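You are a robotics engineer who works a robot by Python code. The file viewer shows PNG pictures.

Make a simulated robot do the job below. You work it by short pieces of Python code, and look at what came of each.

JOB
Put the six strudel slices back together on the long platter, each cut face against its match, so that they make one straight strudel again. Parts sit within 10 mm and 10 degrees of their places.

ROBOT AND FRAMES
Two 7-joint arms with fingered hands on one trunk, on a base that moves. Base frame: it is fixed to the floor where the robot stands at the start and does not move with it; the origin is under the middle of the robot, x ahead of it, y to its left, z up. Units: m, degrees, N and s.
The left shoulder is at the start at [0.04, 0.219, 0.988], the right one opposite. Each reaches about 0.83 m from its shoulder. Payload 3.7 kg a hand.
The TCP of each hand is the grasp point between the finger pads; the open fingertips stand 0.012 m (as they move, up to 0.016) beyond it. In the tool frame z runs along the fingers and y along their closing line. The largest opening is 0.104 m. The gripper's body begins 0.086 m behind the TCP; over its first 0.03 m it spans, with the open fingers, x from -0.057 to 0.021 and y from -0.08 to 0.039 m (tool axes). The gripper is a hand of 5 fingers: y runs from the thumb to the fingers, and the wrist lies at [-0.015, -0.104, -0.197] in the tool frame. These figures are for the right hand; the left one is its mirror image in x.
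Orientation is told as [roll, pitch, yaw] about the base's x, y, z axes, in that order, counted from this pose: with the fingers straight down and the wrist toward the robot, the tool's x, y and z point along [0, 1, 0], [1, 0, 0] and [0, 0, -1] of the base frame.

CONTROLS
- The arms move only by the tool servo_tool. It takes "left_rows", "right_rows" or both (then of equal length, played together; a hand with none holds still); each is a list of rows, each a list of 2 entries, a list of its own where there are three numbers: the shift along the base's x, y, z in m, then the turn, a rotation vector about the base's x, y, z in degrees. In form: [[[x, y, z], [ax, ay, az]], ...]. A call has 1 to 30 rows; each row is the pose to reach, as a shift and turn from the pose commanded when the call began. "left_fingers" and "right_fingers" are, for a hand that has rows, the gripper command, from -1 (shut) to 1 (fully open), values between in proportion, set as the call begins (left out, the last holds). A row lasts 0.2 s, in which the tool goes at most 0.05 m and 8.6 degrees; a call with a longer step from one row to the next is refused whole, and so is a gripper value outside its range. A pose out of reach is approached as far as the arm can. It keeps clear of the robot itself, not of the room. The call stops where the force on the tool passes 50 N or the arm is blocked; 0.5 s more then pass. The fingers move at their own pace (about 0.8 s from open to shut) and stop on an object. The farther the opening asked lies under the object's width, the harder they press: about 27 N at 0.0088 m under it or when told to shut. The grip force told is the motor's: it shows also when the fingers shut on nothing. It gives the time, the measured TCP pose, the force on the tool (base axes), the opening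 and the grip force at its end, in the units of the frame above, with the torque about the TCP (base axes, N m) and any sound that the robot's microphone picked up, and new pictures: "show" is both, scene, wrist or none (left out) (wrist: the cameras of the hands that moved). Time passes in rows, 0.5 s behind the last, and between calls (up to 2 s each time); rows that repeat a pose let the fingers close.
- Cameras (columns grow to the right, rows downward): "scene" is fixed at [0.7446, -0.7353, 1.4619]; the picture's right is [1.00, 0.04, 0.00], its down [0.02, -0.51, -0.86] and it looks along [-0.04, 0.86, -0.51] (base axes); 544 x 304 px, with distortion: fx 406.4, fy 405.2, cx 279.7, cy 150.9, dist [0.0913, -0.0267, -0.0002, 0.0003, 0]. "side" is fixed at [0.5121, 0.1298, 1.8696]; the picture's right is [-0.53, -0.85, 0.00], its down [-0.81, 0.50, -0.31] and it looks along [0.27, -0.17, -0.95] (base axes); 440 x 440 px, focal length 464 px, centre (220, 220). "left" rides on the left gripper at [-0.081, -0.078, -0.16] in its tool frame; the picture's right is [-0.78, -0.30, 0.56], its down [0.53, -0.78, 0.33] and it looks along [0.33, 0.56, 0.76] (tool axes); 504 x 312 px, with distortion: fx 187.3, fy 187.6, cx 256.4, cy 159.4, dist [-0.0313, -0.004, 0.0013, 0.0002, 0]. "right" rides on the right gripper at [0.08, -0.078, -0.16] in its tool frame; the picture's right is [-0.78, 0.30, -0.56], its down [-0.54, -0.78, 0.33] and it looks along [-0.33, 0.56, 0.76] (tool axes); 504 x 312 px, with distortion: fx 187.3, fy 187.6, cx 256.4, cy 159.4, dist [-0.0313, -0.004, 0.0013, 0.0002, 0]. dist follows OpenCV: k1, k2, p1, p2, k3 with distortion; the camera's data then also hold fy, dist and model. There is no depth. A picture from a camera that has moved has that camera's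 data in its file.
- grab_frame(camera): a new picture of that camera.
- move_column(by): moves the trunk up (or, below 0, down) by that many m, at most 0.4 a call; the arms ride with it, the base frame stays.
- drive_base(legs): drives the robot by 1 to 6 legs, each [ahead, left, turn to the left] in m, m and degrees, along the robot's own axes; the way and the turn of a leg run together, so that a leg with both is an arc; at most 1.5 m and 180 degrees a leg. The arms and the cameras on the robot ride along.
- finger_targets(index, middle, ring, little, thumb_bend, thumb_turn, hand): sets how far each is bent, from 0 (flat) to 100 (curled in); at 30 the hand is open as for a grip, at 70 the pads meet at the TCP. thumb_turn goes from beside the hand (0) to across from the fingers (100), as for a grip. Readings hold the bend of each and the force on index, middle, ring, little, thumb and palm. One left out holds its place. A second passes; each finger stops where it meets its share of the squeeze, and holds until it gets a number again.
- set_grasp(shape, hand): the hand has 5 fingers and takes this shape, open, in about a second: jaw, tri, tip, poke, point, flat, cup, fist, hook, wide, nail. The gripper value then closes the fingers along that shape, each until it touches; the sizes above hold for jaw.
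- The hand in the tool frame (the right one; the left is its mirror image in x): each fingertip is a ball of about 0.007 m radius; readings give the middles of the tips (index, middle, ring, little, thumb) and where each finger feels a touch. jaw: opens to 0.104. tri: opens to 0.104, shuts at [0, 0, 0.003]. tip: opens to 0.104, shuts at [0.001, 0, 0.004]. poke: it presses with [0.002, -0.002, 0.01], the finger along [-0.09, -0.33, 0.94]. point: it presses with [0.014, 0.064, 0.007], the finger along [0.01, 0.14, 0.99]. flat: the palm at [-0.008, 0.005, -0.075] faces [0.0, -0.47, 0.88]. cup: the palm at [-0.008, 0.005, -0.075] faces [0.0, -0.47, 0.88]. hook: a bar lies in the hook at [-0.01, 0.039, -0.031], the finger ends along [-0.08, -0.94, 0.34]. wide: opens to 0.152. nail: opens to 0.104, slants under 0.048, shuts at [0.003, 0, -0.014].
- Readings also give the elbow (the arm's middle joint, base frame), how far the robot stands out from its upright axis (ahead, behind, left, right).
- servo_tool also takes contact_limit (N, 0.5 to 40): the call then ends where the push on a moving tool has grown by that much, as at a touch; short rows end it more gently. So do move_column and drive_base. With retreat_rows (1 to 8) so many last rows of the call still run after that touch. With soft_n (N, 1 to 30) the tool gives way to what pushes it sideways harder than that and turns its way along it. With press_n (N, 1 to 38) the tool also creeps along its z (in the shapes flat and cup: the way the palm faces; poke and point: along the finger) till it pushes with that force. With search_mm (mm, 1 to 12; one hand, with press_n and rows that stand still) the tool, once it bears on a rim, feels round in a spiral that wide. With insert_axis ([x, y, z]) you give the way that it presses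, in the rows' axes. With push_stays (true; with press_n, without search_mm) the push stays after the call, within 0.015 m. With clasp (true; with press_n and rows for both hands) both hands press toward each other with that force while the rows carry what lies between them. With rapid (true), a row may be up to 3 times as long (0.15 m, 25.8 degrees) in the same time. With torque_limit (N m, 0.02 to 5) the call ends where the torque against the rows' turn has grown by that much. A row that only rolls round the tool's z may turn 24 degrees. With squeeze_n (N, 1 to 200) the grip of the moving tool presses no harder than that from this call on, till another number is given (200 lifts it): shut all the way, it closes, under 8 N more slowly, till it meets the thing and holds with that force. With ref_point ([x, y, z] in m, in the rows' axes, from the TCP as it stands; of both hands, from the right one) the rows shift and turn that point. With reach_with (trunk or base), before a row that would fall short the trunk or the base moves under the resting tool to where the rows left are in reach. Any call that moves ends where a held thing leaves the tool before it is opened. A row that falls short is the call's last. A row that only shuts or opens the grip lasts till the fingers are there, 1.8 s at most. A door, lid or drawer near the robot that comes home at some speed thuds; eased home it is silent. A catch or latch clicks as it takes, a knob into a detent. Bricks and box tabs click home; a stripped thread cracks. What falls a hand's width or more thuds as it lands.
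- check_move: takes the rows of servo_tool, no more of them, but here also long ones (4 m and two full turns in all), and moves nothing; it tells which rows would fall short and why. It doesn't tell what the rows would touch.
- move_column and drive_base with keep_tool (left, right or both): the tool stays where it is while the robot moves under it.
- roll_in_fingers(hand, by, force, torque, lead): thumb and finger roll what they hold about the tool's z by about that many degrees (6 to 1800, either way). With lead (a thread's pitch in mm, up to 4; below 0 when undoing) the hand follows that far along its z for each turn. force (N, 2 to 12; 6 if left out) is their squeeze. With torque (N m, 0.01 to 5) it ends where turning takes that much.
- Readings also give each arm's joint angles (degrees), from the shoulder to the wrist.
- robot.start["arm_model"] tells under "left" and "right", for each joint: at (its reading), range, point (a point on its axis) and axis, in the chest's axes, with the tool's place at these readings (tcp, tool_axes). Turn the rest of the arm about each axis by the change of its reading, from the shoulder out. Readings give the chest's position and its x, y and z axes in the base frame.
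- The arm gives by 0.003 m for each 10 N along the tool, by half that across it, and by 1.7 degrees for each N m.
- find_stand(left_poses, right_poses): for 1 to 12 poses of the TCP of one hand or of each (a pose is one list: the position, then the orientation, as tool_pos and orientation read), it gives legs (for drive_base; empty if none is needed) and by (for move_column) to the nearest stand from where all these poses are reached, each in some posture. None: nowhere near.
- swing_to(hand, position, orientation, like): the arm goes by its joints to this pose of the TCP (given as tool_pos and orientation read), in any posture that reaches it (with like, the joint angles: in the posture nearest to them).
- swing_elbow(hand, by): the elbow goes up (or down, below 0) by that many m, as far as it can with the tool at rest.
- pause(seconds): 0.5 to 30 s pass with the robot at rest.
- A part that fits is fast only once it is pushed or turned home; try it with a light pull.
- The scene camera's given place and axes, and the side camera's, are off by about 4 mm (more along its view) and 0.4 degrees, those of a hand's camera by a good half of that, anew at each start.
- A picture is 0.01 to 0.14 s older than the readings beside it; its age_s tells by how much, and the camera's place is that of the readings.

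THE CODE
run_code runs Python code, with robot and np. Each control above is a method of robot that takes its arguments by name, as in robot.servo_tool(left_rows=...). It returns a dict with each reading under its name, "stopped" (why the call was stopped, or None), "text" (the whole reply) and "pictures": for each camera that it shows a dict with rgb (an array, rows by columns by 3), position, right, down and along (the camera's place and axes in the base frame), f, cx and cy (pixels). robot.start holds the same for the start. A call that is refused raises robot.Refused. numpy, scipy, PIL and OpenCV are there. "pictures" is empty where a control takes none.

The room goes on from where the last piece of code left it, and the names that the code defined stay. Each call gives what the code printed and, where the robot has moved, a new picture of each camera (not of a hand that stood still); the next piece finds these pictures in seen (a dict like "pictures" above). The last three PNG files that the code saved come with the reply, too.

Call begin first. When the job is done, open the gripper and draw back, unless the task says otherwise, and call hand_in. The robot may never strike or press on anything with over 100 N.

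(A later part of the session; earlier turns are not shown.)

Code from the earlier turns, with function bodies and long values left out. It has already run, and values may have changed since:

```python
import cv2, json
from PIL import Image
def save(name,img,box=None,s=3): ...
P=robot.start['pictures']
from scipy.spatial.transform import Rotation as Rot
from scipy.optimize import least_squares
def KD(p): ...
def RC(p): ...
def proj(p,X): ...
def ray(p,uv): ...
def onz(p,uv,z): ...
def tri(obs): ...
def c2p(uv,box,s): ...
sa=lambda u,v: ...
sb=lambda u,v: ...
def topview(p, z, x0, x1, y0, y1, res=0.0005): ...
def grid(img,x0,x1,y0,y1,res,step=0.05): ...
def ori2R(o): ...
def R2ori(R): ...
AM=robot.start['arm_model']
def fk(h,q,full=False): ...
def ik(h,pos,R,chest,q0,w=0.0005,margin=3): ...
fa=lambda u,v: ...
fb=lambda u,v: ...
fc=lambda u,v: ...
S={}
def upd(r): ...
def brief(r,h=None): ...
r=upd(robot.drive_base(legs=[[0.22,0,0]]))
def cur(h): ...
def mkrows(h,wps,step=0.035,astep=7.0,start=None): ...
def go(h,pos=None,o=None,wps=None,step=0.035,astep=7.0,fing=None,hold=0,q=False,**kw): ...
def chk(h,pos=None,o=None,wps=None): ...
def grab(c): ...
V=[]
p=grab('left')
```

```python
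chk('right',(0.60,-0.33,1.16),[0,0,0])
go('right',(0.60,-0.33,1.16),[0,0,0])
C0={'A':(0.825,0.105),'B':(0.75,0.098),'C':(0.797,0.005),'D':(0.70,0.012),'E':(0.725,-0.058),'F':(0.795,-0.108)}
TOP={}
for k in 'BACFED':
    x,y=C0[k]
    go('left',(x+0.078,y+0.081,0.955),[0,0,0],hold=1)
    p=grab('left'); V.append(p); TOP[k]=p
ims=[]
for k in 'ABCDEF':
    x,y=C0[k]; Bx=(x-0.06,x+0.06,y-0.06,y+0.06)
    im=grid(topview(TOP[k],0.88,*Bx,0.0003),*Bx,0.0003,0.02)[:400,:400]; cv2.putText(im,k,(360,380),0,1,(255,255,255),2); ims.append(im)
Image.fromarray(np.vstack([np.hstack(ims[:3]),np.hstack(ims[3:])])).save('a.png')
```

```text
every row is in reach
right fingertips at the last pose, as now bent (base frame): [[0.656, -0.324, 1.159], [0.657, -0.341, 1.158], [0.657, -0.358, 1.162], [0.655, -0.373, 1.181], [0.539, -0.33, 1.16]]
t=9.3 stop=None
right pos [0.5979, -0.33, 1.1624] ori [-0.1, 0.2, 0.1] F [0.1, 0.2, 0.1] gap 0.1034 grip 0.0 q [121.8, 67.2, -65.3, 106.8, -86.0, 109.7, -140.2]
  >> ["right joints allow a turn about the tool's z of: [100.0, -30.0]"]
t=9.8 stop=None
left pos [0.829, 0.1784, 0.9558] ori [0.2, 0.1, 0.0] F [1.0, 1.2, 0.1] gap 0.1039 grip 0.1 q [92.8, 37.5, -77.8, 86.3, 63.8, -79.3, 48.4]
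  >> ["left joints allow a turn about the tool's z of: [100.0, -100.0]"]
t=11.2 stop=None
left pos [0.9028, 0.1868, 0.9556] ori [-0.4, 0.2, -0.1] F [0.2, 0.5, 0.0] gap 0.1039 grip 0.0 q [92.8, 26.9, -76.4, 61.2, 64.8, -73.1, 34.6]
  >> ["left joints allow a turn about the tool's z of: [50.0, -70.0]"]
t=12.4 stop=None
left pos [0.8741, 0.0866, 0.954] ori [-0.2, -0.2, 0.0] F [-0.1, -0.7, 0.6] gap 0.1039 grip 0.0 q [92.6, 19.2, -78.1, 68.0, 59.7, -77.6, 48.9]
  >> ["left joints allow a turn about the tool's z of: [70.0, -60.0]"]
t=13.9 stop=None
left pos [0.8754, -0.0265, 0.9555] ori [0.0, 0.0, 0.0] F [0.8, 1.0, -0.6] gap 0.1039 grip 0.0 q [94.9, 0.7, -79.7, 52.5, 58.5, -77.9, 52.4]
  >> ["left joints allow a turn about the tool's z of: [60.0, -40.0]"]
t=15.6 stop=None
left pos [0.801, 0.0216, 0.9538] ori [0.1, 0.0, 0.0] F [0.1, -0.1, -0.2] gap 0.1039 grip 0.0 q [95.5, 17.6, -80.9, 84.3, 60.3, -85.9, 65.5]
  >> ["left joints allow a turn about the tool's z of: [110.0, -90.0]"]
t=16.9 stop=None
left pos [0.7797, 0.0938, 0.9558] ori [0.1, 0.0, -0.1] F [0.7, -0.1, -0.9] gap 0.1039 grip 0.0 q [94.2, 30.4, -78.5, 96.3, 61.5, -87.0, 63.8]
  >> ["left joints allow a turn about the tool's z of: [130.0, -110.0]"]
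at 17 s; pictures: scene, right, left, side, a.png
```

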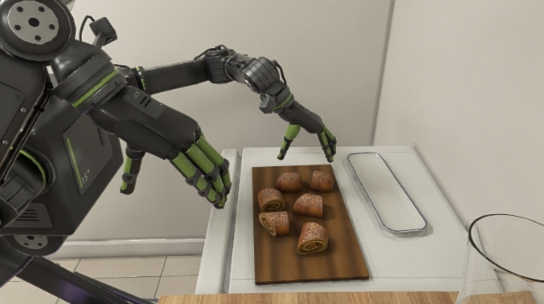

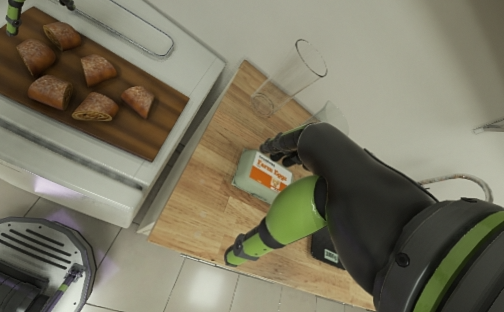

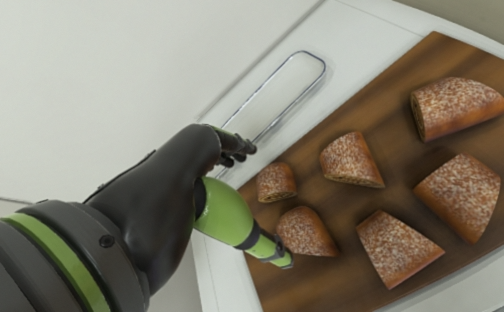

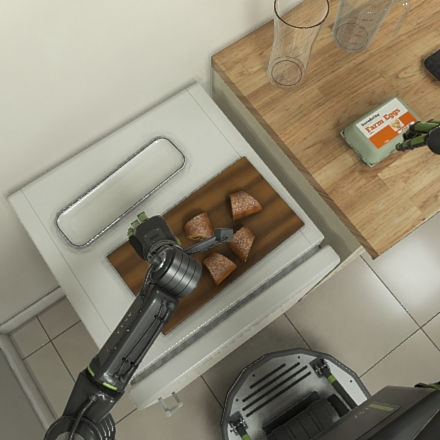

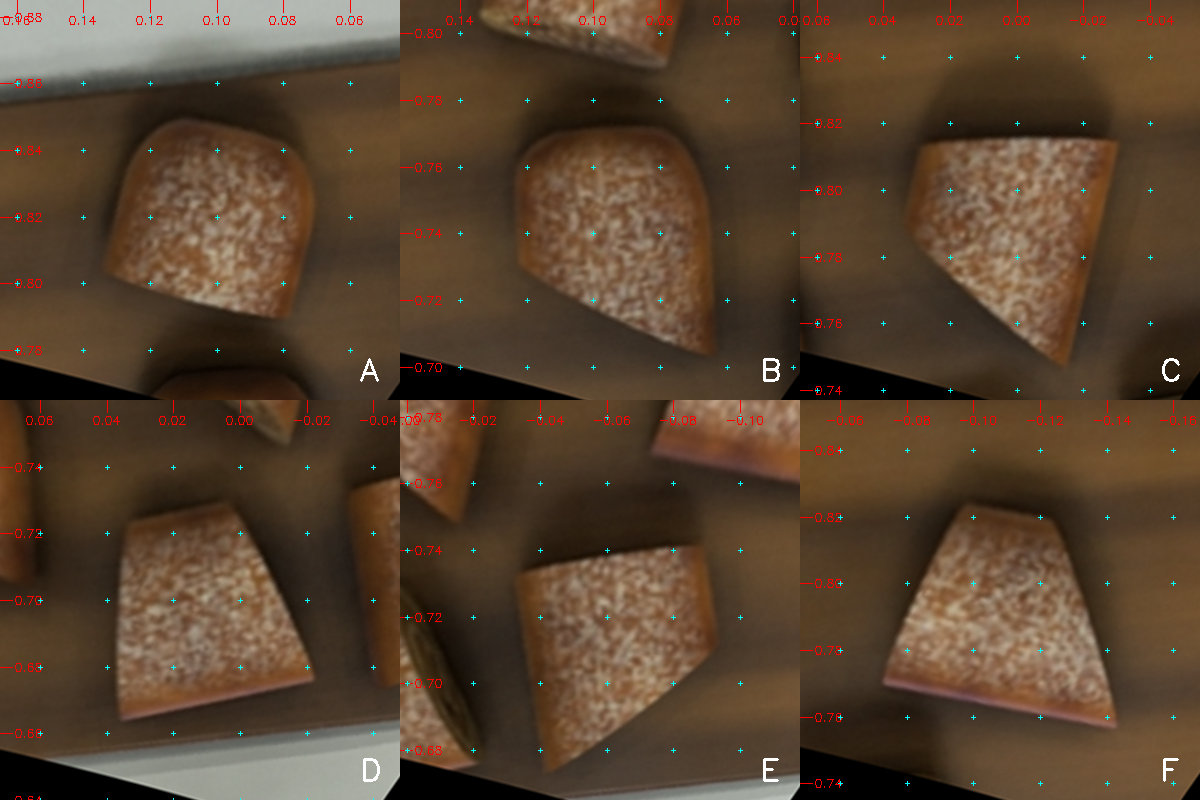

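```python
def mos2w(k,u,v):
    i='ABCDEF'.index(k); x,y=C0[k]
    return np.array([x+0.06-(v-400*(i//3))*0.0003, y+0.06-(u-400*(i%3))*0.0003])
CR={'A':[(103,272),(291,317)],'B':[(518,265),(715,354)],'C':[(922,143),(1118,141),(903,225),(1067,365)],
'D':[(128,522),(120,718),(230,503),(314,680)],'E':[(517,573),(703,544),(548,771),(717,648)],'F':[(966,505),(883,683),(1056,522),(1117,726)]}
CW={k:np.array([mos2w(k,*c) for c in v]) for k,v in CR.items()}
for k in CW: print(k,CW[k].tolist())
def faceview(p,a,b,res=0.0003):
    d=(b-a); L=np.linalg.norm(d); d=d/L
    ss=np.arange(-0.045,0.045,res)[:300]; zs=np.arange(0.915,0.85,-res)[:216]
    SS,ZZ=np.meshgrid(ss,zs); m=(a+b)/2
    X=np.c_[m[0]+SS.ravel()*d[0],m[1]+SS.ravel()*d[1],ZZ.ravel()]
    uv=proj(p,X).astype(np.float32)
    im=cv2.remap(p['rgb'],uv[:,0].reshape(SS.shape),uv[:,1].reshape(SS.shape),cv2.INTER_CUBIC)
    im=np.clip(im*1.5,0,255).astype(np.uint8)
    for z in [0.86,0.87,0.88,0.89,0.90,0.91]:
        r=int((0.915-z)/res); cv2.line(im,(0,r),(20,r),(0,255,255),1); cv2.putText(im,'%.2f'%z,(20,r+4),0,0.35,(0,255,255),1)
    return im
pr=seen['right']; pl=seen['left']
ims=[faceview(pr,*CW['E'][2:4]),faceview(pr,*CW['D'][2:4]),faceview(pl,*CW['F'][0:2]),faceview(pl,*CW['C'][2:4]),
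     faceview(P['scene'],*CW['F'][2:4]),faceview(P['scene'],*CW['D'][2:4]),faceview(TOP['F'],*CW['E'][0:2]),faceview(TOP['B'],*CW['D'][0:2])]
Image.fromarray(np.vstack([np.hstack(ims[:4]),np.hstack(ims[4:])])).save('a.png')
B=(0.62,1.10,-0.22,0.32)
Image.fromarray(grid(topview(TOP['A'],0.865,*B,0.0005),*B,0.0005)).save('b.png')
```

```text
A [[0.8034, 0.1341], [0.7899, 0.07769999999999999]]
B [[0.7305, 0.12260000000000001], [0.7038000000000001, 0.06350000000000001]]
C [[0.8141, 0.02840000000000001], [0.8147, -0.030399999999999983], [0.7895, 0.034100000000000005], [0.7475, -0.015099999999999988]]
D [[0.7234, 0.0336], [0.6646000000000001, 0.036], [0.7291, 0.0030000000000000027], [0.676, -0.022199999999999998]]
E [[0.7331, -0.033100000000000004], [0.7417999999999999, -0.0889], [0.6737, -0.0424], [0.7105999999999999, -0.09309999999999999]]
F [[0.8235, -0.0978], [0.7701, -0.07289999999999999], [0.8184, -0.1248], [0.7572, -0.1431]]
at 17 s; pictures: a.png, b.png
```

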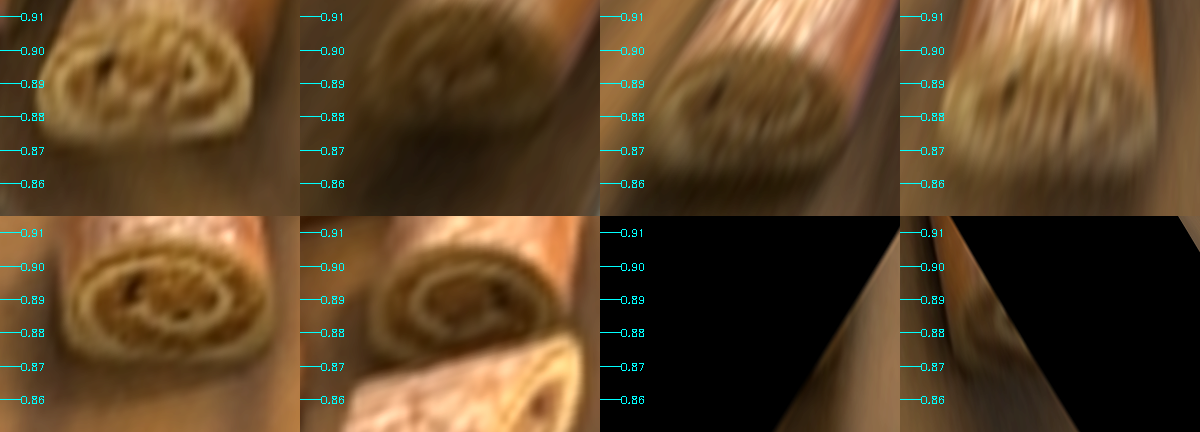

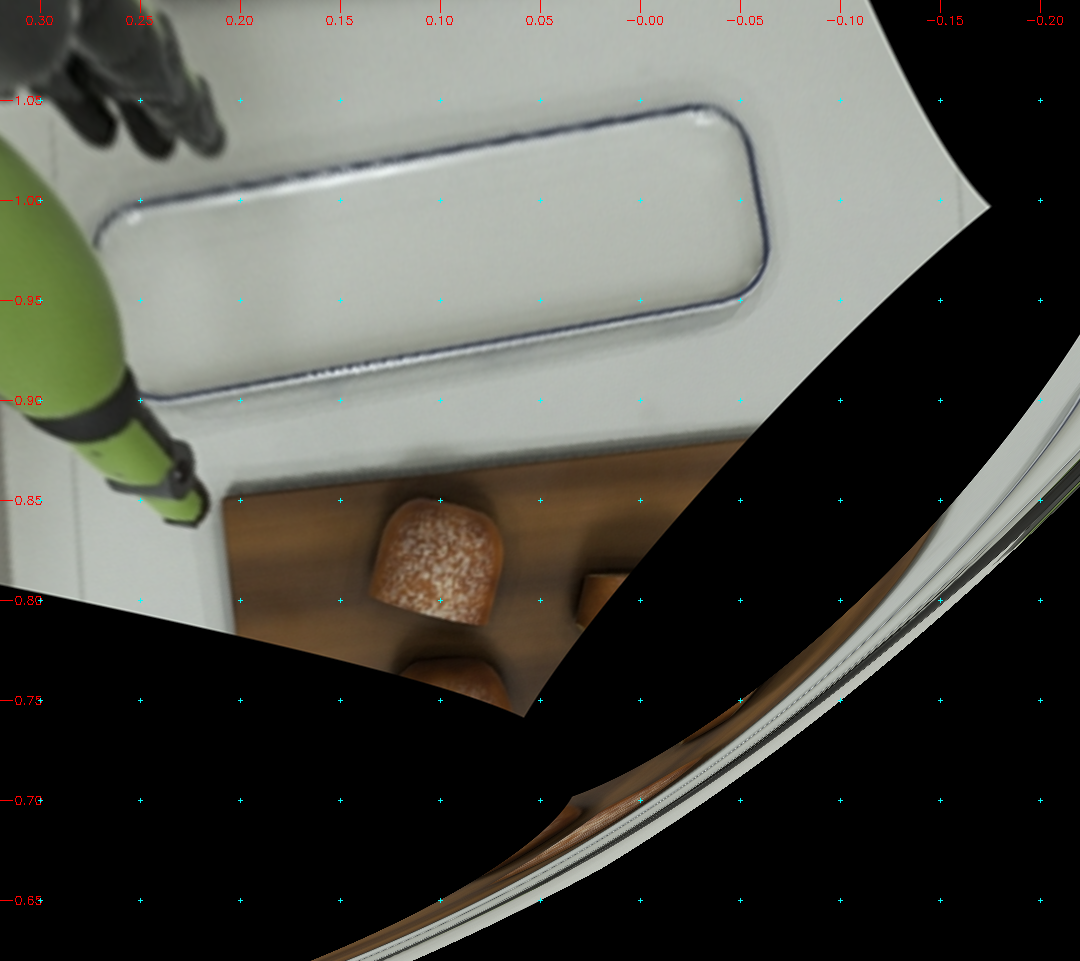

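```python
from scipy.ndimage import map_coordinates
def rimpts(q,n=120):
    cx,cy,th,a,b,rr,z=q; pts=[];nr=[]
    for s in np.linspace(-1,1,30):
        pts+=[(s*(a-rr),b),(s*(a-rr),-b)]; nr+=[(0,1),(0,-1)]
    for s in np.linspace(-1,1,10):
        pts+=[(a,s*(b-rr)),(-a,s*(b-rr))]; nr+=[(1,0),(-1,0)]
    for t in np.radians([20,45,70]):
        for sx in(1,-1):
            for sy in (1,-1):
                pts.append((sx*(a-rr+rr*np.cos(t)),sy*(b-rr+rr*np.sin(t)))); nr.append((sx*np.cos(t),sy*np.sin(t)))
    c,s=np.cos(th),np.sin(th); M=np.array([[c,-s],[s,c]])
    pts=np.array(pts)@M.T+[cx,cy]; nr=np.array(nr)@M.T
    return np.c_[pts,np.full(len(pts),z)],np.c_[nr,np.zeros(len(nr))]
def fitrim(views,q):
    for it in range(3):
        obs=[]
        X,N=rimpts(q); ts=np.linspace(-0.008,0.008,65)
        for p in views:
            g=p['rgb'].astype(float); gg=g[...,:2].mean(2)
            for i in range(len(X)):
                uv=proj(p,X[i]+ts[:,None]*N[i])
                if uv.min()<2 or uv[:,0].max()>g.shape[1]-3 or uv[:,1].max()>g.shape[0]-3: continue
                v=map_coordinates(gg,[uv[:,1],uv[:,0]],order=1); j=v.argmin()
                if min(v[0],v[-1])>140 and v[j]<min(v[0],v[-1])-30: obs.append((p,i,uv[j]))
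        def f(q):
            X,N=rimpts(q)
            return np.array([(onz(p,uv,q[6])[0]-X[i])@N[i] for p,i,uv in obs])*1000
        s=least_squares(f,q,loss='soft_l1',x_scale=0.01); q=s.x
    print(len(obs),np.std(s.fun)); return q
RIM=fitrim(V,np.array([0.974,0.105,np.radians(99.8),0.167,0.048,0.025,0.865]))
print(RIM,np.degrees(RIM[2]))
save('a.png',TOP['A']['rgb'],(200,60,504,312),4)
save('b.png',TOP['F']['rgb'],(200,60,504,312),4)
```

```text
348 0.6977427513532828
[0.9726 0.1047 1.7429 0.1645 0.0484 0.0265 0.8672] 99.85888547831784
at 17 s; pictures: a.png, b.png
```

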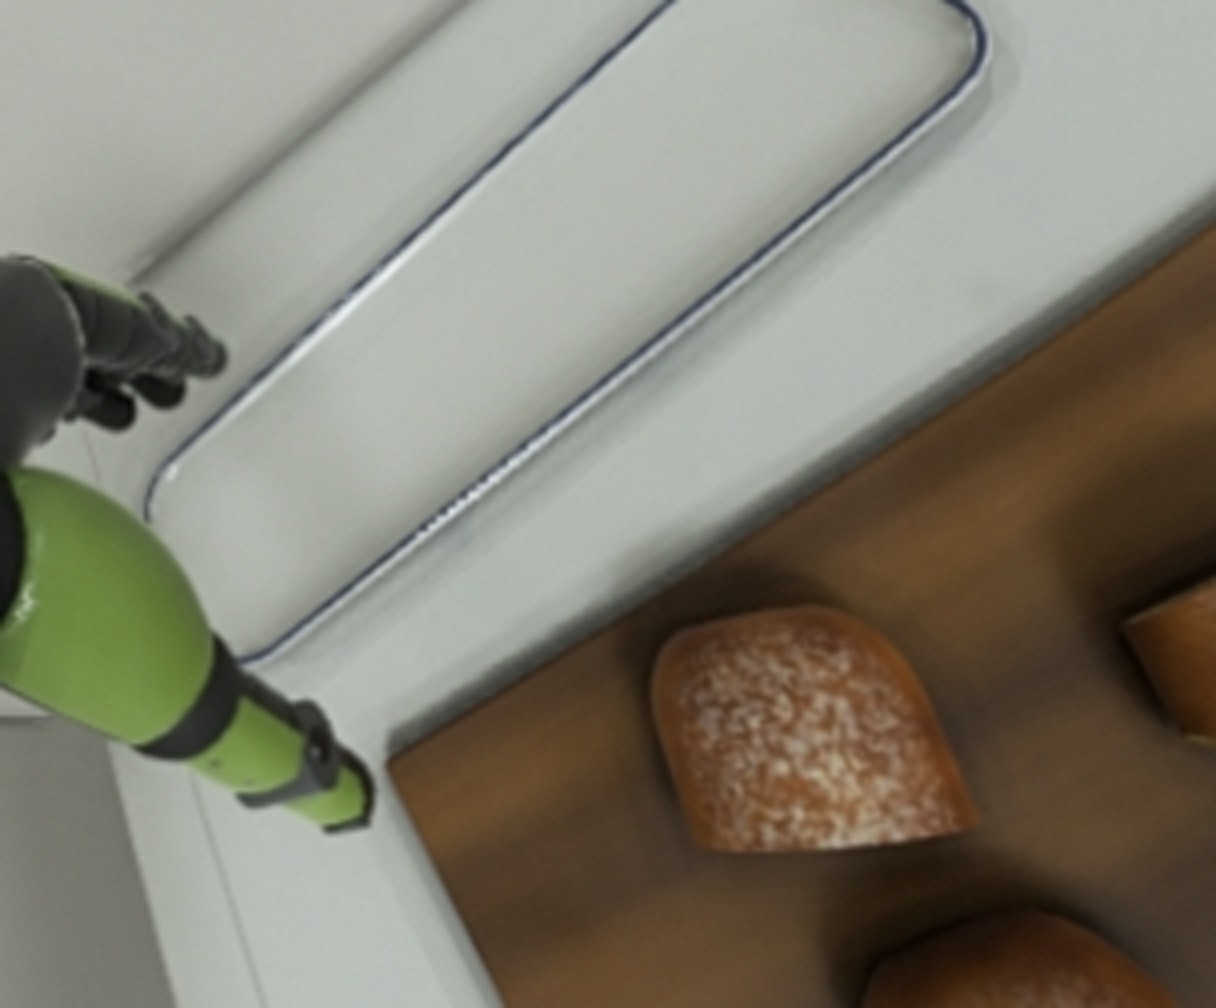

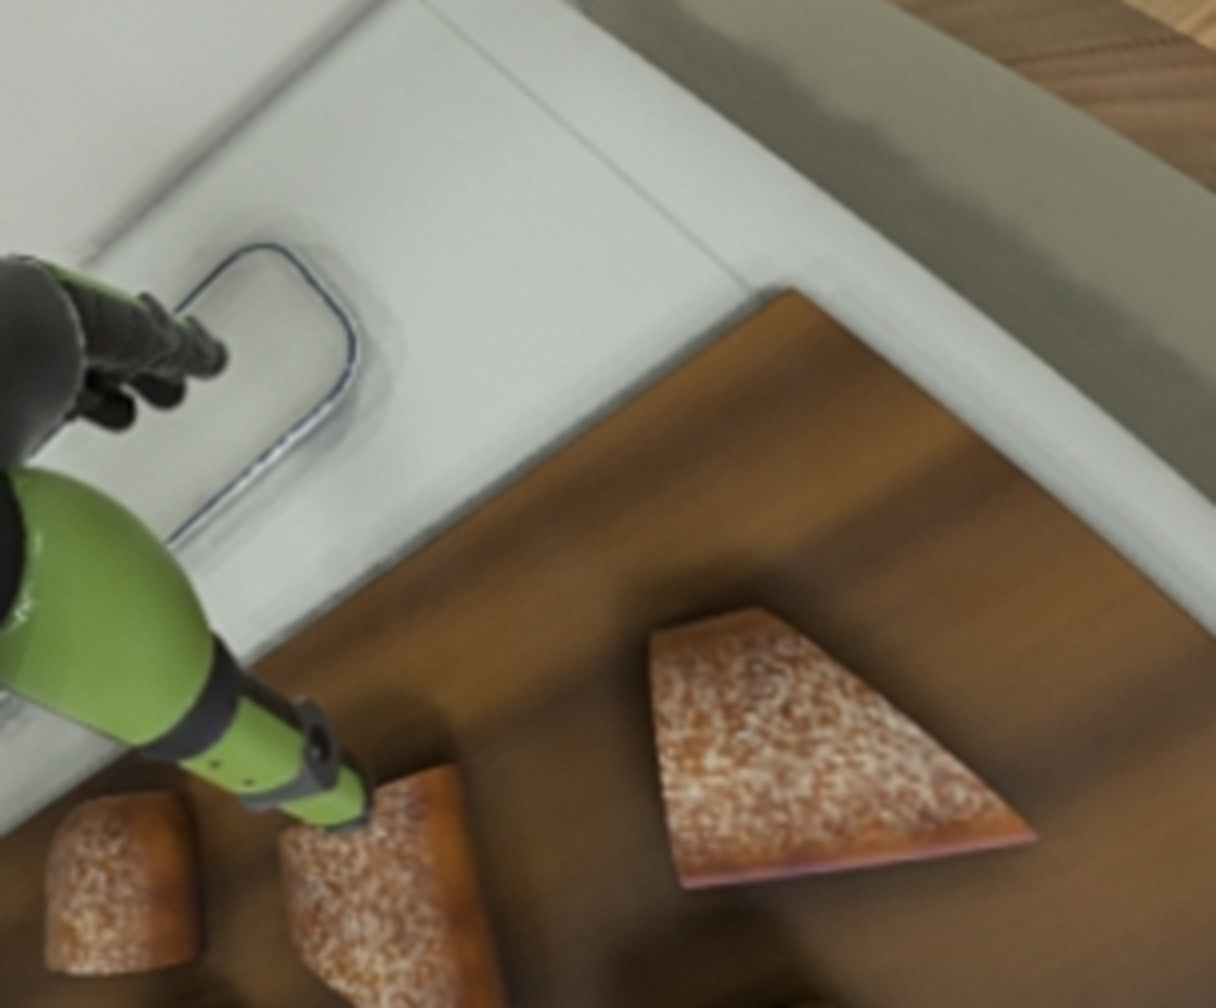

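```python
go('left',(0.78,0.14,1.0),[0,0,0])
r=upd(robot.set_grasp(shape='tri',hand='left'))
def fing(h='left'): print(S[h+'_shape'],'gap',S[h+'_finger_gap'],'bend',S[h+'_bend'],'F',S[h+'_finger forces'],'\n  tips',S[h+'_fingertips'])
fing()
for f in [0.6,0.4,0.1]:
    go('left',None,None,fing=f,hold=3,q=True); fing()
```

```text
t=17.8 stop=None
left pos [0.7791, 0.1388, 0.9999] ori [0.0, 0.0, -0.1] F [0.4, 0.0, -0.6] gap 0.1039 grip 0.0 q [98.3, 36.0, -76.0, 95.4, 66.8, -88.5, 57.0]
  >> ["left joints allow a turn about the tool's z of: [120.0, -110.0]"]
tri gap 0.102 bend [31.0, 30.0, 93.0, 93.0, 30.0, 97.0] F [0.1, 0.0, 0.1, 0.0, 0.0, 0.0] 
  tips [[-0.0079, 0.0573, 0.0032], [0.0091, 0.0595, 0.0038], [0.025, -0.0066, -0.0531], [0.0374, -0.009, -0.0569], [0.0006, -0.0587, 0.0015]]
  >> ["left joints allow a turn about the tool's z of: [120.0, -110.0]"]
tri gap 0.0831 bend [38.0, 38.0, 95.0, 96.0, 39.0, 98.0] F [0.1, 0.1, 0.0, 0.1, 0.0, 0.0] 
  tips [[-0.0091, 0.049, 0.0043], [0.0094, 0.0484, 0.0039], [0.0245, -0.0077, -0.0551], [0.0364, -0.0084, -0.0607], [0.0009, -0.0505, 0.0034]]
  >> ["left joints allow a turn about the tool's z of: [120.0, -110.0]"]
tri gap 0.0731 bend [42.0, 42.0, 95.0, 96.0, 42.0, 99.0] F [0.0, 0.0, 0.0, 0.1, 0.0, 0.0] 
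  tips [[-0.0088, 0.0424, 0.0041], [0.0084, 0.0431, 0.0033], [0.0245, -0.0077, -0.0551], [0.0357, -0.0082, -0.0617], [-0.0004, -0.0444, 0.0031]]
  >> ["left joints allow a turn about the tool's z of: [120.0, -110.0]"]
tri gap 0.0561 bend [48.0, 48.0, 95.0, 96.0, 50.0, 100.0] F [0.1, 0.0, 0.0, 0.0, 0.1, 0.0] 
  tips [[-0.0087, 0.036, 0.0042], [0.0098, 0.0365, 0.0036], [0.0245, -0.0077, -0.0551], [0.0375, -0.0085, -0.0614], [-0.0002, -0.0361, 0.0038]]
at 23 s; pictures: scene, left, side
```

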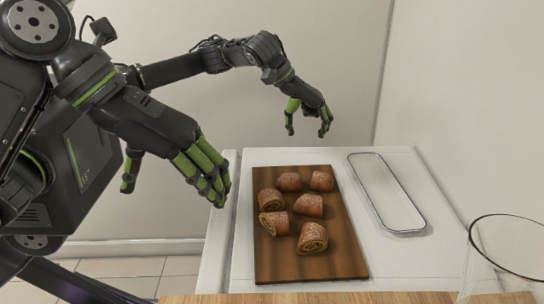

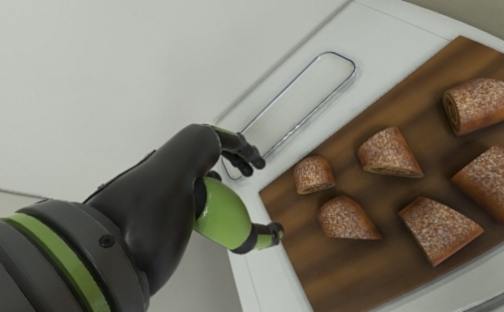

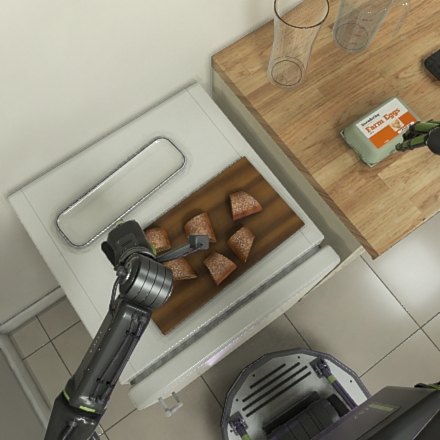

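```python
r=upd(robot.set_grasp(shape='tri',hand='right'))
go('right',None,None,fing=0.1,hold=4,q=True); fing('right')
p=grab('scene')
pos,R=cur('right')
def planeview(p,pos,R,xt,res=0.0003):
    ys=np.arange(-0.08,0.08,res); zs=np.arange(-0.12,0.03,res)
    YY,ZZ=np.meshgrid(ys,zs)
    X=np.c_[np.full(YY.size,xt),YY.ravel(),ZZ.ravel()]@R.T+pos
    uv=proj(p,X).astype(np.float32)
    im=cv2.remap(p['rgb'],uv[:,0].reshape(YY.shape),uv[:,1].reshape(YY.shape),cv2.INTER_CUBIC)
    for y in np.arange(-0.06,0.07,0.02):
        for z in np.arange(-0.1,0.021,0.02):
            cv2.drawMarker(im,(int((y+0.08)/res),int((z+0.12)/res)),(0,255,255) if abs(z)>1e-6 else (255,0,0),0,5,1)
    for t in S['right_fingertips']:
        X=np.array(t)@R.T+pos; d=X-p['position']; n=R[:,0]; s=((pos+xt*n-p['position'])@n)/(d@n); Y=(p['position']+s*d-pos)@R
        cv2.circle(im,(int((Y[1]+0.08)/res),int((Y[2]+0.12)/res)),4,(255,0,255),1)
    return im
Image.fromarray(np.hstack([planeview(p,pos,R,-0.027),planeview(p,pos,R,-0.04)])).save('a.png')
save('b.png',p['rgb'],(90,90,260,240),5)
```

```text
>> ["right joints allow a turn about the tool's z of: [100.0, -30.0]"]
tri gap 0.0563 bend [48.0, 48.0, 95.0, 96.0, 48.0, 100.0] F [0.0, 0.1, 0.1, 0.0, 0.1, 0.0] 
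  tips [[0.0091, 0.0351, 0.0037], [-0.0085, 0.0357, 0.0034], [-0.0249, -0.0067, -0.0556], [-0.0363, -0.0082, -0.0621], [-0.0005, -0.0356, 0.0037]]
at 26 s; pictures: scene, right, side, a.png, b.png
```

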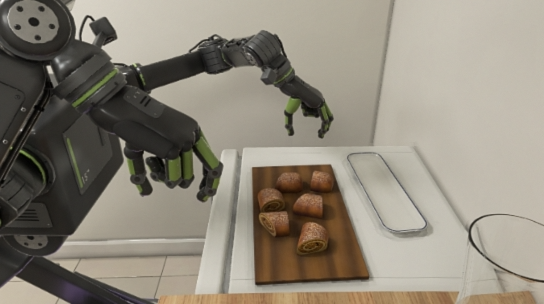

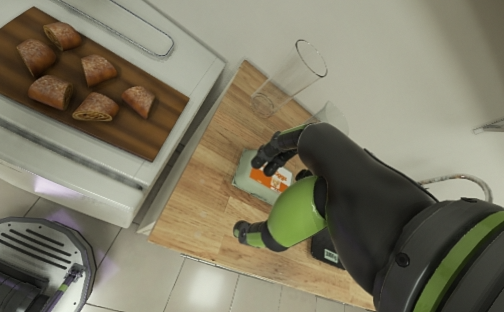

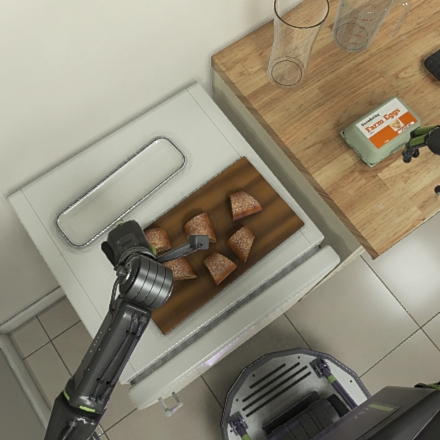

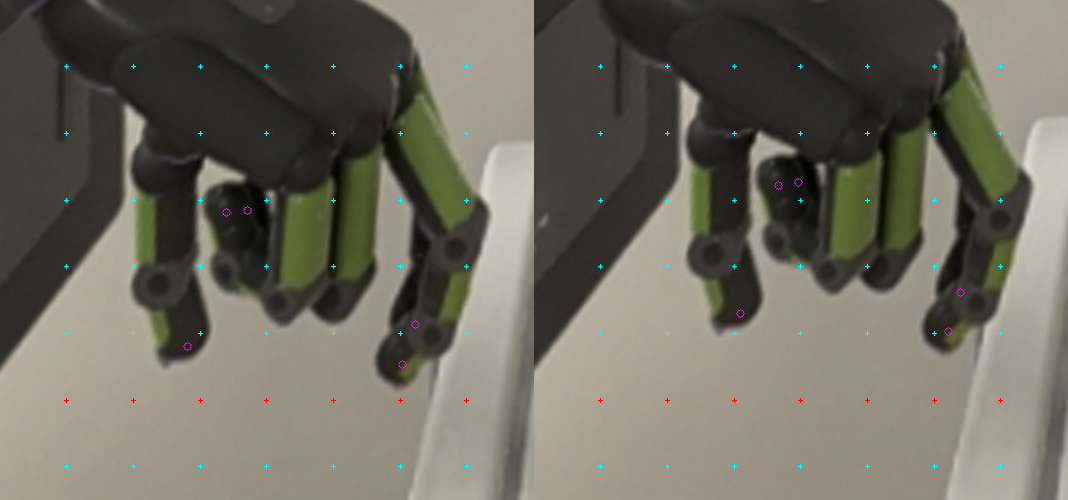

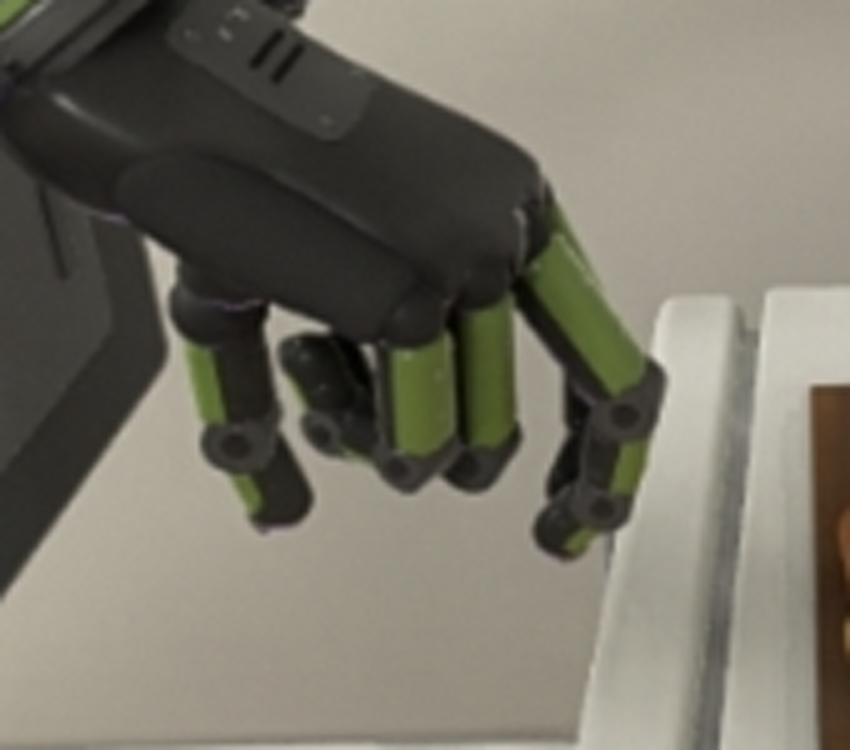

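```python
ORD='AEFDCB'
def d2(a): a=np.radians(a); return np.array([np.cos(a),np.sin(a)])
# local frame: u along the roll (A->B), v to its left. cut: u = u0 + v*tan(alpha), alpha clockwise seen from above
def corners(c,psi,L,ai,ao,W):
    u=d2(psi); v=d2(psi+90); o=[]
    for u0,a in((-L/2,ai),(L/2,ao)):
        for s in (1,-1): o.append(c+u*(u0+s*W/2*np.tan(np.radians(a)))+v*s*W/2)
    return np.array(o)   # in-left,in-right,out-left,out-right
CS={k:np.array(C0[k])+(CW[k]-C0[k])*1.015 for k in CW}
OBS={'E':CS['E'][[1,0,3,2]],'F':CS['F'][[3,2,1,0]],'D':CS['D'][[0,1,2,3]],'C':CS['C'][[1,0,3,2]]}
ps0={'E':188.9,'F':79.6,'D':-78.9,'C':167.2}
def f(x):
    W=x[0]; al=x[1:6]; r=[]
    for i,k in enumerate('EFDC'):
        y=x[6+4*i:10+4*i]; r.append((corners(y[:2],y[2],y[3],al[i],al[i+1],W)-OBS[k]).ravel())
    return np.concatenate(r)*1000
x0=np.r_[0.058,0,-27,14,-14,27,np.concatenate([np.r_[C0[k],ps0[k],0.047] for k in 'EFDC'])]
s=least_squares(f,x0,x_scale='jac'); print(s.x[:6],s.fun.round(1)); W=s.x[0]; AL=s.x[1:6]
SL={}
for i,k in enumerate('EFDC'):
    y=s.x[6+4*i:10+4*i]; SL[k]=dict(c=y[:2],psi=y[2],L=y[3],ai=AL[i],ao=AL[i+1])
LA=0.0545; LB=0.056
psA=np.degrees(np.arctan2(*(CS['A'][1]-CS['A'][0])[::-1]))-90+AL[0]+360
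SL['A']=dict(c=CS['A'].mean(0)-d2(psA)*LA/2,psi=psA,L=LA,ai=0,ao=AL[0])
psB=np.degrees(np.arctan2(*(CS['B'][0]-CS['B'][1])[::-1]))-90+AL[4]
SL['B']=dict(c=CS['B'].mean(0)+d2(psB)*LB/2,psi=psB,L=LB,ai=AL[4],ao=0)
for k in ORD: print(k,SL[k])
def drawsl(im,Bx,res,m,col=(0,255,0)):
    cs=corners(m['c'],m['psi'],m['L'],m['ai'],m['ao'],W)[[0,1,3,2]]
    pts=np.c_[(Bx[3]-cs[:,1])/res,(Bx[1]-cs[:,0])/res]
    cv2.polylines(im,[np.round(pts*16).astype(np.int32)],True,col,1,cv2.LINE_AA,4)
ims=[]
for k in 'ABCDEF':
    x,y=C0[k]; Bx=(x-0.06,x+0.06,y-0.06,y+0.06)
    im=np.ascontiguousarray(topview(TOP[k],0.8765,*Bx,0.0003)[:400,:400]); drawsl(im,Bx,0.0003,SL[k]); ims.append(im)
Image.fromarray(np.vstack([np.hstack(ims[:3]),np.hstack(ims[3:])])).save('a.png')
print(sum(SL[k]['L'] for k in ORD))
```

```text
[  0.0577  -0.1091 -27.0056  14.1603 -13.8057  27.7679] [ 0.  -0.1 -0.   0.3  0.2 -0.7 -0.2  0.4 -0.   0.1 -0.  -0.1  0.1 -0.2 -0.   0.2 -0.3 -0.3 -0.1  0.2  0.1 -0.1  0.3  0.2  0.1  0.1 -0.2 -0.2  0.1  0.3 -0.1
 -0.2]
A {'c': array([0.8227, 0.0995]), 'psi': np.float64(166.42978978440306), 'L': 0.0545, 'ai': 0, 'ao': np.float64(-0.10906190817399311)}
E {'c': array([ 0.7146, -0.0645]), 'psi': np.float64(188.75207796972722), 'L': np.float64(0.0464865953038268), 'ai': np.float64(-0.10906190817399311), 'ao': np.float64(-27.005603286569276)}
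F {'c': array([ 0.7923, -0.1097]), 'psi': np.float64(79.45567788306862), 'L': np.float64(0.050167682077074977), 'ai': np.float64(-27.005603286569276), 'ao': np.float64(14.160263970761791)}
D {'c': array([0.6982, 0.0126]), 'psi': np.float64(-78.59621686390187), 'L': np.float64(0.04589219402939359), 'ai': np.float64(14.160263970761791), 'ao': np.float64(-13.805673336142434)}
C {'c': array([0.7914, 0.0042]), 'psi': np.float64(167.07645067711042), 'L': np.float64(0.04779194088454485), 'ai': np.float64(-13.805673336142434), 'ao': np.float64(27.767917039023917)}
B {'c': array([0.7446, 0.0947]), 'psi': np.float64(3.4555756094588794), 'L': 0.056, 'ai': np.float64(27.767917039023917), 'ao': 0}
0.30083841229484026
at 26 s; pictures: a.png
```

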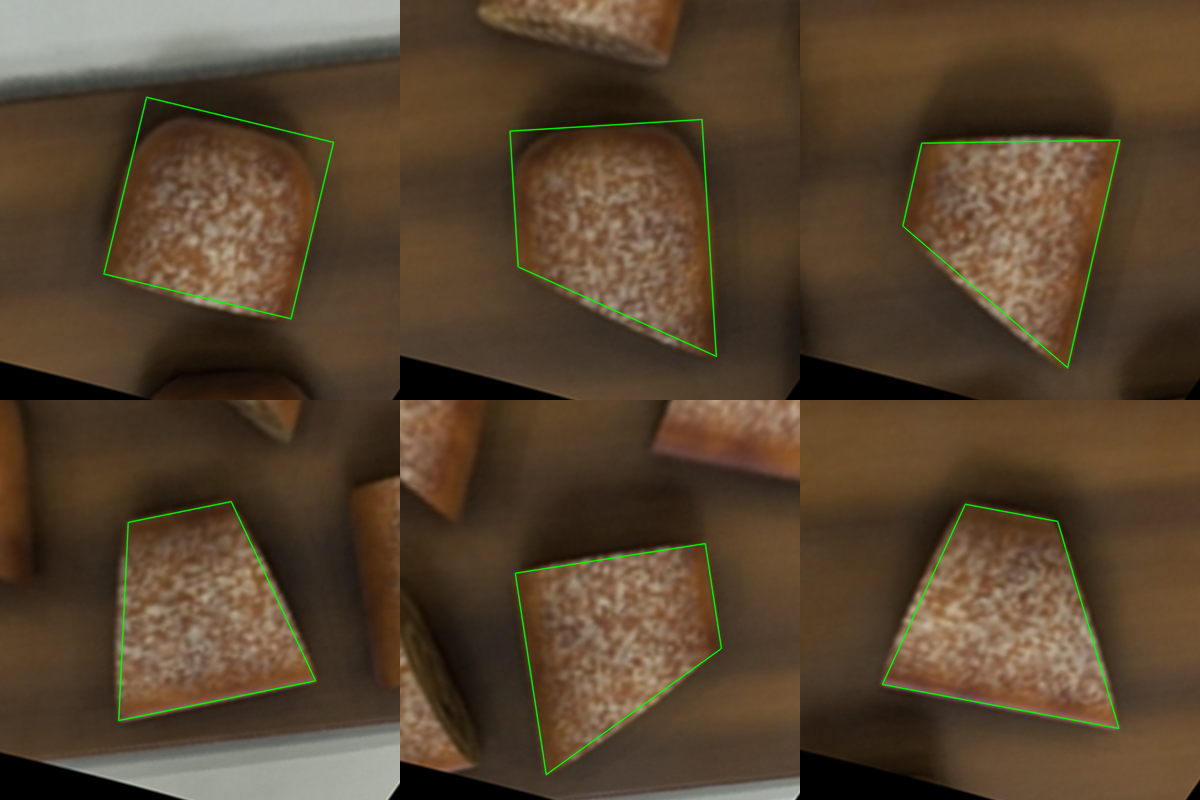

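```python
SL['A']['c']=SL['A']['c']+d2(SL['A']['psi'])*0.001; SL['A']['L']=0.0525
SL['B']['c']=SL['B']['c']-d2(SL['B']['psi'])*0.0005; SL['B']['L']=0.055
GU={'A':0.008,'E':-0.006,'F':0.0035,'D':0.0,'C':-0.003,'B':0.001}
PSI=np.degrees(RIM[2])-180; GAP=0.0005
tot=sum(SL[k]['L'] for k in ORD)+5*GAP; s_=-tot/2; TG={}
for k in ORD:
    TG[k]=RIM[:2]+d2(PSI)*(s_+SL[k]['L']/2); s_+=SL[k]['L']+GAP
wrap=lambda a:(a+180)%360-180
def gpose(k,c=None,psi=None):
    c=SL[k]['c'] if c is None else c; psi=SL[k]['psi'] if psi is None else psi
    return c+d2(psi)*GU[k], wrap(psi+90)
def rodr(a,t):
    K=np.array([[0,-a[2],a[1]],[a[2],0,-a[0]],[-a[1],a[0],0]]); return np.eye(3)+np.sin(t)*K+(1-np.cos(t))*K@K
def fkj(h,q):
    m=AM[h]; R=np.eye(3); t=np.zeros(3); ps=[];ax=[]
    for i in range(7):
        a=np.array(m['axis'][i]); a=a/np.linalg.norm(a); p=np.array(m['point'][i]); ps.append(R@p+t); ax.append(R@a)
        Ri=rodr(a,np.radians(q[i]-m['at'][i])); t=R@(p-Ri@p)+t; R=R@Ri
    p=R@np.array(m['tcp'])+t; ps=np.array(ps); ax=np.array(ax)
    return p,R@np.array(m['tool_axes']).T,np.vstack([np.cross(ax,p-ps).T,0.2*ax.T]),ps
def ik2(h,pos,R,q0,n=60):
    rg=np.array(AM[h]['range']); q=np.array(q0,float)
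    for i in range(n):
        p,Rr,J,ps=fkj(h,q); e=np.r_[pos-p,0.2*cv2.Rodrigues(R@Rr.T)[0].ravel()]
        if np.linalg.norm(e)<3e-4: break
        dq=np.degrees(J.T@np.linalg.solve(J@J.T+1e-3*np.eye(6),e)); dq*=min(1,15/np.abs(dq).max())
        q=np.clip(q+dq,rg[:,0]+2,rg[:,1]-2)
    return q,np.linalg.norm(e),ps
poses=[('pick'+k,)+gpose(k) for k in 'AEDCB']+[('pickF',gpose('F')[0],-10.5)]+[('put'+k,)+gpose(k,TG[k],PSI) for k in 'ADB']
for p_ in poses: print(p_)
for st in [(0.225,0,-20,1.07),(0.225,0,-30,1.07),(0.225,-0.03,-30,1.07),(0.225,0,-40,1.07),(0.225,0,-30,1.14)]:
    Rz=Rot.from_euler('z',st[2],degrees=True).as_matrix(); ch=np.array([st[0],st[1],st[3]]); print(st)
    for n,xy,yaw in poses:
        q,e,ps=ik2('left',Rz.T@(np.r_[xy,0.878]-ch),Rz.T@ori2R([0,0,yaw]),S['left_joint angles'])
        print('  ',n,round(e,3),q.round(0),(Rz@ps[3]+ch).round(2))
```

```text
('pickA', array([0.814 , 0.1016]), np.float64(-103.57021021559694))
('pickE', array([ 0.7206, -0.0636]), np.float64(-81.24792203027278))
('pickD', array([0.6982, 0.0126]), np.float64(11.403783136098127))
('pickC', array([0.7943, 0.0036]), np.float64(-102.92354932288958))
('pickB', array([0.7451, 0.0947]), np.float64(93.45557560945889))
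('pickF', array([ 0.7929, -0.1062]), -10.5)
('putA', array([0.9527, 0.2189]), np.float64(9.858885478317859))
('putD', array([0.9766, 0.0816]), np.float64(9.858885478317859))
('putB', array([ 0.9938, -0.0171]), np.float64(9.858885478317859))
(0.225, 0, -20, 1.07)
   pickA 0.0 [ 78.  54. -69.  72. 114. -84. -67.] [0.61 0.36 1.04]
   pickE 0.0 [ 80.  46. -76. 103.  89. -61.  -7.] [0.63 0.32 1.04]
   pickD 0.0 [  87.   43.  -85.  125.   54. -107.  107.] [0.64 0.3  1.06]
   pickC 0.0 [ 79.  45. -70.  77. 109. -77. -54.] [0.63 0.31 1.03]
   pickB 0.0 [ 106.   35. -112.   93.   94. -113.  167.] [0.64 0.26 1.14]
   pickF 0.0 [ 87.  28. -85.  94.  52. -84.  76.] [0.65 0.22 1.06]
   putA 0.0 [ 84.  58. -80.  74.  58. -69.  50.] [0.6  0.37 1.06]
   putD 0.0 [ 86.  37. -82.  61.  54. -72.  57.] [0.65 0.27 1.06]
   putB 0.0 [ 88.  16. -82.  37.  54. -70.  55.] [0.65 0.15 1.06]
(0.225, 0, -30, 1.07)
   pickA 0.0 [ 76.  72. -70.  82. 118. -79. -66.] [0.61 0.37 1.05]
   pickE 0.0 [ 79.  62. -75. 112.  88. -59.  -2.] [0.64 0.32 1.04]
   pickD 0.0 [  86.   56.  -84.  134.   56. -110.  112.] [0.66 0.29 1.06]
   pickC 0.0 [ 76.  62. -70.  87. 112. -73. -52.] [0.64 0.32 1.04]
   pickB 0.007 [ 112.   49. -119.  103.   97. -112.  170.] [0.66 0.27 1.14]
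   pickF 0.0 [ 86.  43. -84. 104.  52. -88.  81.] [0.68 0.22 1.06]
   putA 0.0 [ 83.  75. -81.  84.  59. -69.  53.] [0.61 0.38 1.06]
   putD 0.0 [ 85.  55. -82.  74.  54. -75.  62.] [0.66 0.29 1.06]
   putB 0.0 [ 87.  37. -83.  58.  52. -75.  63.] [0.68 0.19 1.06]
(0.225, -0.03, -30, 1.07)
   pickA 0.0 [ 75.  75. -71.  82. 120. -81. -69.] [0.6  0.35 1.05]
   pickE 0.0 [ 78.  68. -75. 114.  91. -59.  -6.] [0.63 0.32 1.05]
   pickD 0.0 [  85.   63.  -84.  137.   56. -108.  109.] [0.65 0.3  1.06]
   pickC 0.0 [ 76.  66. -70.  88. 114. -74. -55.] [0.63 0.31 1.04]
   pickB 0.0 [ 113.   55. -120.  106.   94. -113.  170.] [0.65 0.26 1.14]
   pickF 0.0 [ 86.  48. -84. 109.  52. -87.  80.] [0.68 0.22 1.06]
   putA 0.0 [ 83.  78. -81.  83.  61. -66.  49.] [0.59 0.36 1.06]
   putD 0.0 [ 85.  59. -81.  76.  55. -74.  60.] [0.65 0.28 1.06]
   putB 0.0 [ 87.  42. -82.  62.  53. -75.  62.] [0.68 0.19 1.06]
(0.225, 0, -40, 1.07)
   pickA 0.0 [ 76.  90. -75.  90. 124. -75. -68.] [0.62 0.37 1.07]
   pickE 0.0 [ 77.  79. -75. 120.  89. -56.  -0.] [0.65 0.33 1.06]
   pickD 0.0 [  85.   71.  -83.  141.   58. -111.  115.] [0.68 0.29 1.06]
   pickC 0.0 [ 75.  80. -72.  96. 116. -69. -52.] [0.65 0.33 1.06]
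   pickB 0.018 [ 124.   64. -132.  112.   97. -112.  170.] [0.68 0.27 1.15]
   pickF 0.0 [ 85.  58. -83. 114.  52. -90.  84.] [0.7  0.22 1.06]
   putA 0.0 [ 83.  92. -83.  91.  61. -67.  54.] [0.61 0.38 1.07]
   putD 0.0 [ 84.  72. -82.  84.  55. -76.  65.] [0.67 0.3  1.06]
   putB 0.0 [ 86.  56. -82.  71.  52. -78.  68.] [0.71 0.21 1.06]
(0.225, 0, -30, 1.14)
   pickA 0.0 [ 69.  71. -74.  81. 119. -71. -72.] [0.61 0.37 1.1 ]
   pickE 0.0 [ 72.  62. -81. 111.  82. -50.  -3.] [0.64 0.32 1.09]
   pickD 0.0 [  77.   56.  -90.  132.   44. -104.  115.] [0.66 0.29 1.1 ]
   pickC 0.0 [ 70.  62. -74.  86. 111. -65. -57.] [0.64 0.32 1.09]
   pickB 0.013 [  92.   51. -105.  102.   85. -113.  170.] [0.67 0.27 1.14]
   pickF 0.0 [ 79.  42. -88. 103.  44. -82.  84.] [0.68 0.22 1.09]
   putA 0.0 [ 76.  74. -84.  82.  56. -59.  59.] [0.61 0.38 1.12]
   putD 0.0 [ 78.  54. -84.  73.  51. -67.  67.] [0.66 0.28 1.1 ]
   putB 0.0 [ 80.  36. -84.  56.  50. -69.  67.] [0.68 0.19 1.1 ]
at 26 s; pictures: none, as the robot has not moved
```

```python
r=upd(robot.drive_base(legs=[[0,0,-22]])); brief(r); print(r['robot x, y, heading'],r['stands out'],r['chest position'])
def look(xy,yaw=0,z=0.955,h='left'):
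    R=ori2R([0,0,yaw]); off=R@np.array([-0.081,-0.078,0])
    go(h,(xy[0]-off[0],xy[1]-off[1],z),[0,0,yaw],hold=1)
    return grab(h)
def ov(p,ms,c,half=0.06,z=0.8765,res=0.0003,gain=1.0):
    Bx=(c[0]-half,c[0]+half,c[1]-half,c[1]+half); n=int(2*half/res)-1
    im=np.ascontiguousarray(np.clip(topview(p,z,*Bx,res)[:n,:n]*gain,0,255).astype(np.uint8))
    for m in ms: drawsl(im,Bx,res,m)
    return im
p1=look(SL['D']['c'],0)
p2=look(SL['C']['c'],-60)
p3=look(SL['C']['c'],-100)
Image.fromarray(np.hstack([ov(p1,SL.values(),SL['D']['c']),ov(p2,SL.values(),SL['C']['c']),ov(p3,SL.values(),SL['C']['c'])])).save('a.png')
```

```text
t=27.3 stop=None
left pos [0.7908, -0.0803, 0.9997] ori [-0.1, -0.1, -21.9] F [-0.2, 0.2, 0.0] gap 0.0561 grip 0.0 q [98.3, 35.9, -76.0, 95.4, 66.8, -88.5, 57.0]
right pos [0.448, -0.4472, 1.1623] ori [0.0, 0.0, -21.9] F [0.4, -0.5, -0.4] gap 0.0563 grip 0.0 q [122.3, 66.6, -65.2, 105.9, -86.0, 110.2, -140.4]
[0.2216, 0.0019, -21.8] [0.629, 0.399, 0.461, 0.576] [0.2206, -0.0028, 1.0606]
t=29.0 stop=None
left pos [0.7757, 0.0932, 0.9557] ori [-0.1, 0.2, 0.0] F [-0.1, 0.2, 0.5] gap 0.0562 grip 0.1 q [94.6, 62.8, -76.6, 116.8, 64.0, -94.1, 71.3]
  >> ["left joints allow a turn about the tool's z of: [210.0, -130.0]"]
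t=32.2 stop=None
left pos [0.9003, -0.023, 0.9532] ori [0.2, -0.2, -59.8] F [0.5, 0.3, -0.4] gap 0.0562 grip 0.0 q [90.3, 38.6, -70.7, 63.5, 90.1, -71.2, -14.6]
  >> ["left joints allow a turn about the tool's z of: [40.0, -130.0]"]
t=34.1 stop=None
left pos [0.8564, -0.0867, 0.9551] ori [-0.2, 0.1, -100.1] F [0.3, -0.7, -0.4] gap 0.0562 grip 0.2 q [91.6, 22.4, -66.1, 40.8, 104.1, -88.0, -57.7]
  >> ["left joints allow a turn about the tool's z of: [10.0, -170.0]"]
at 34 s; pictures: scene, right, left, side, a.png
```

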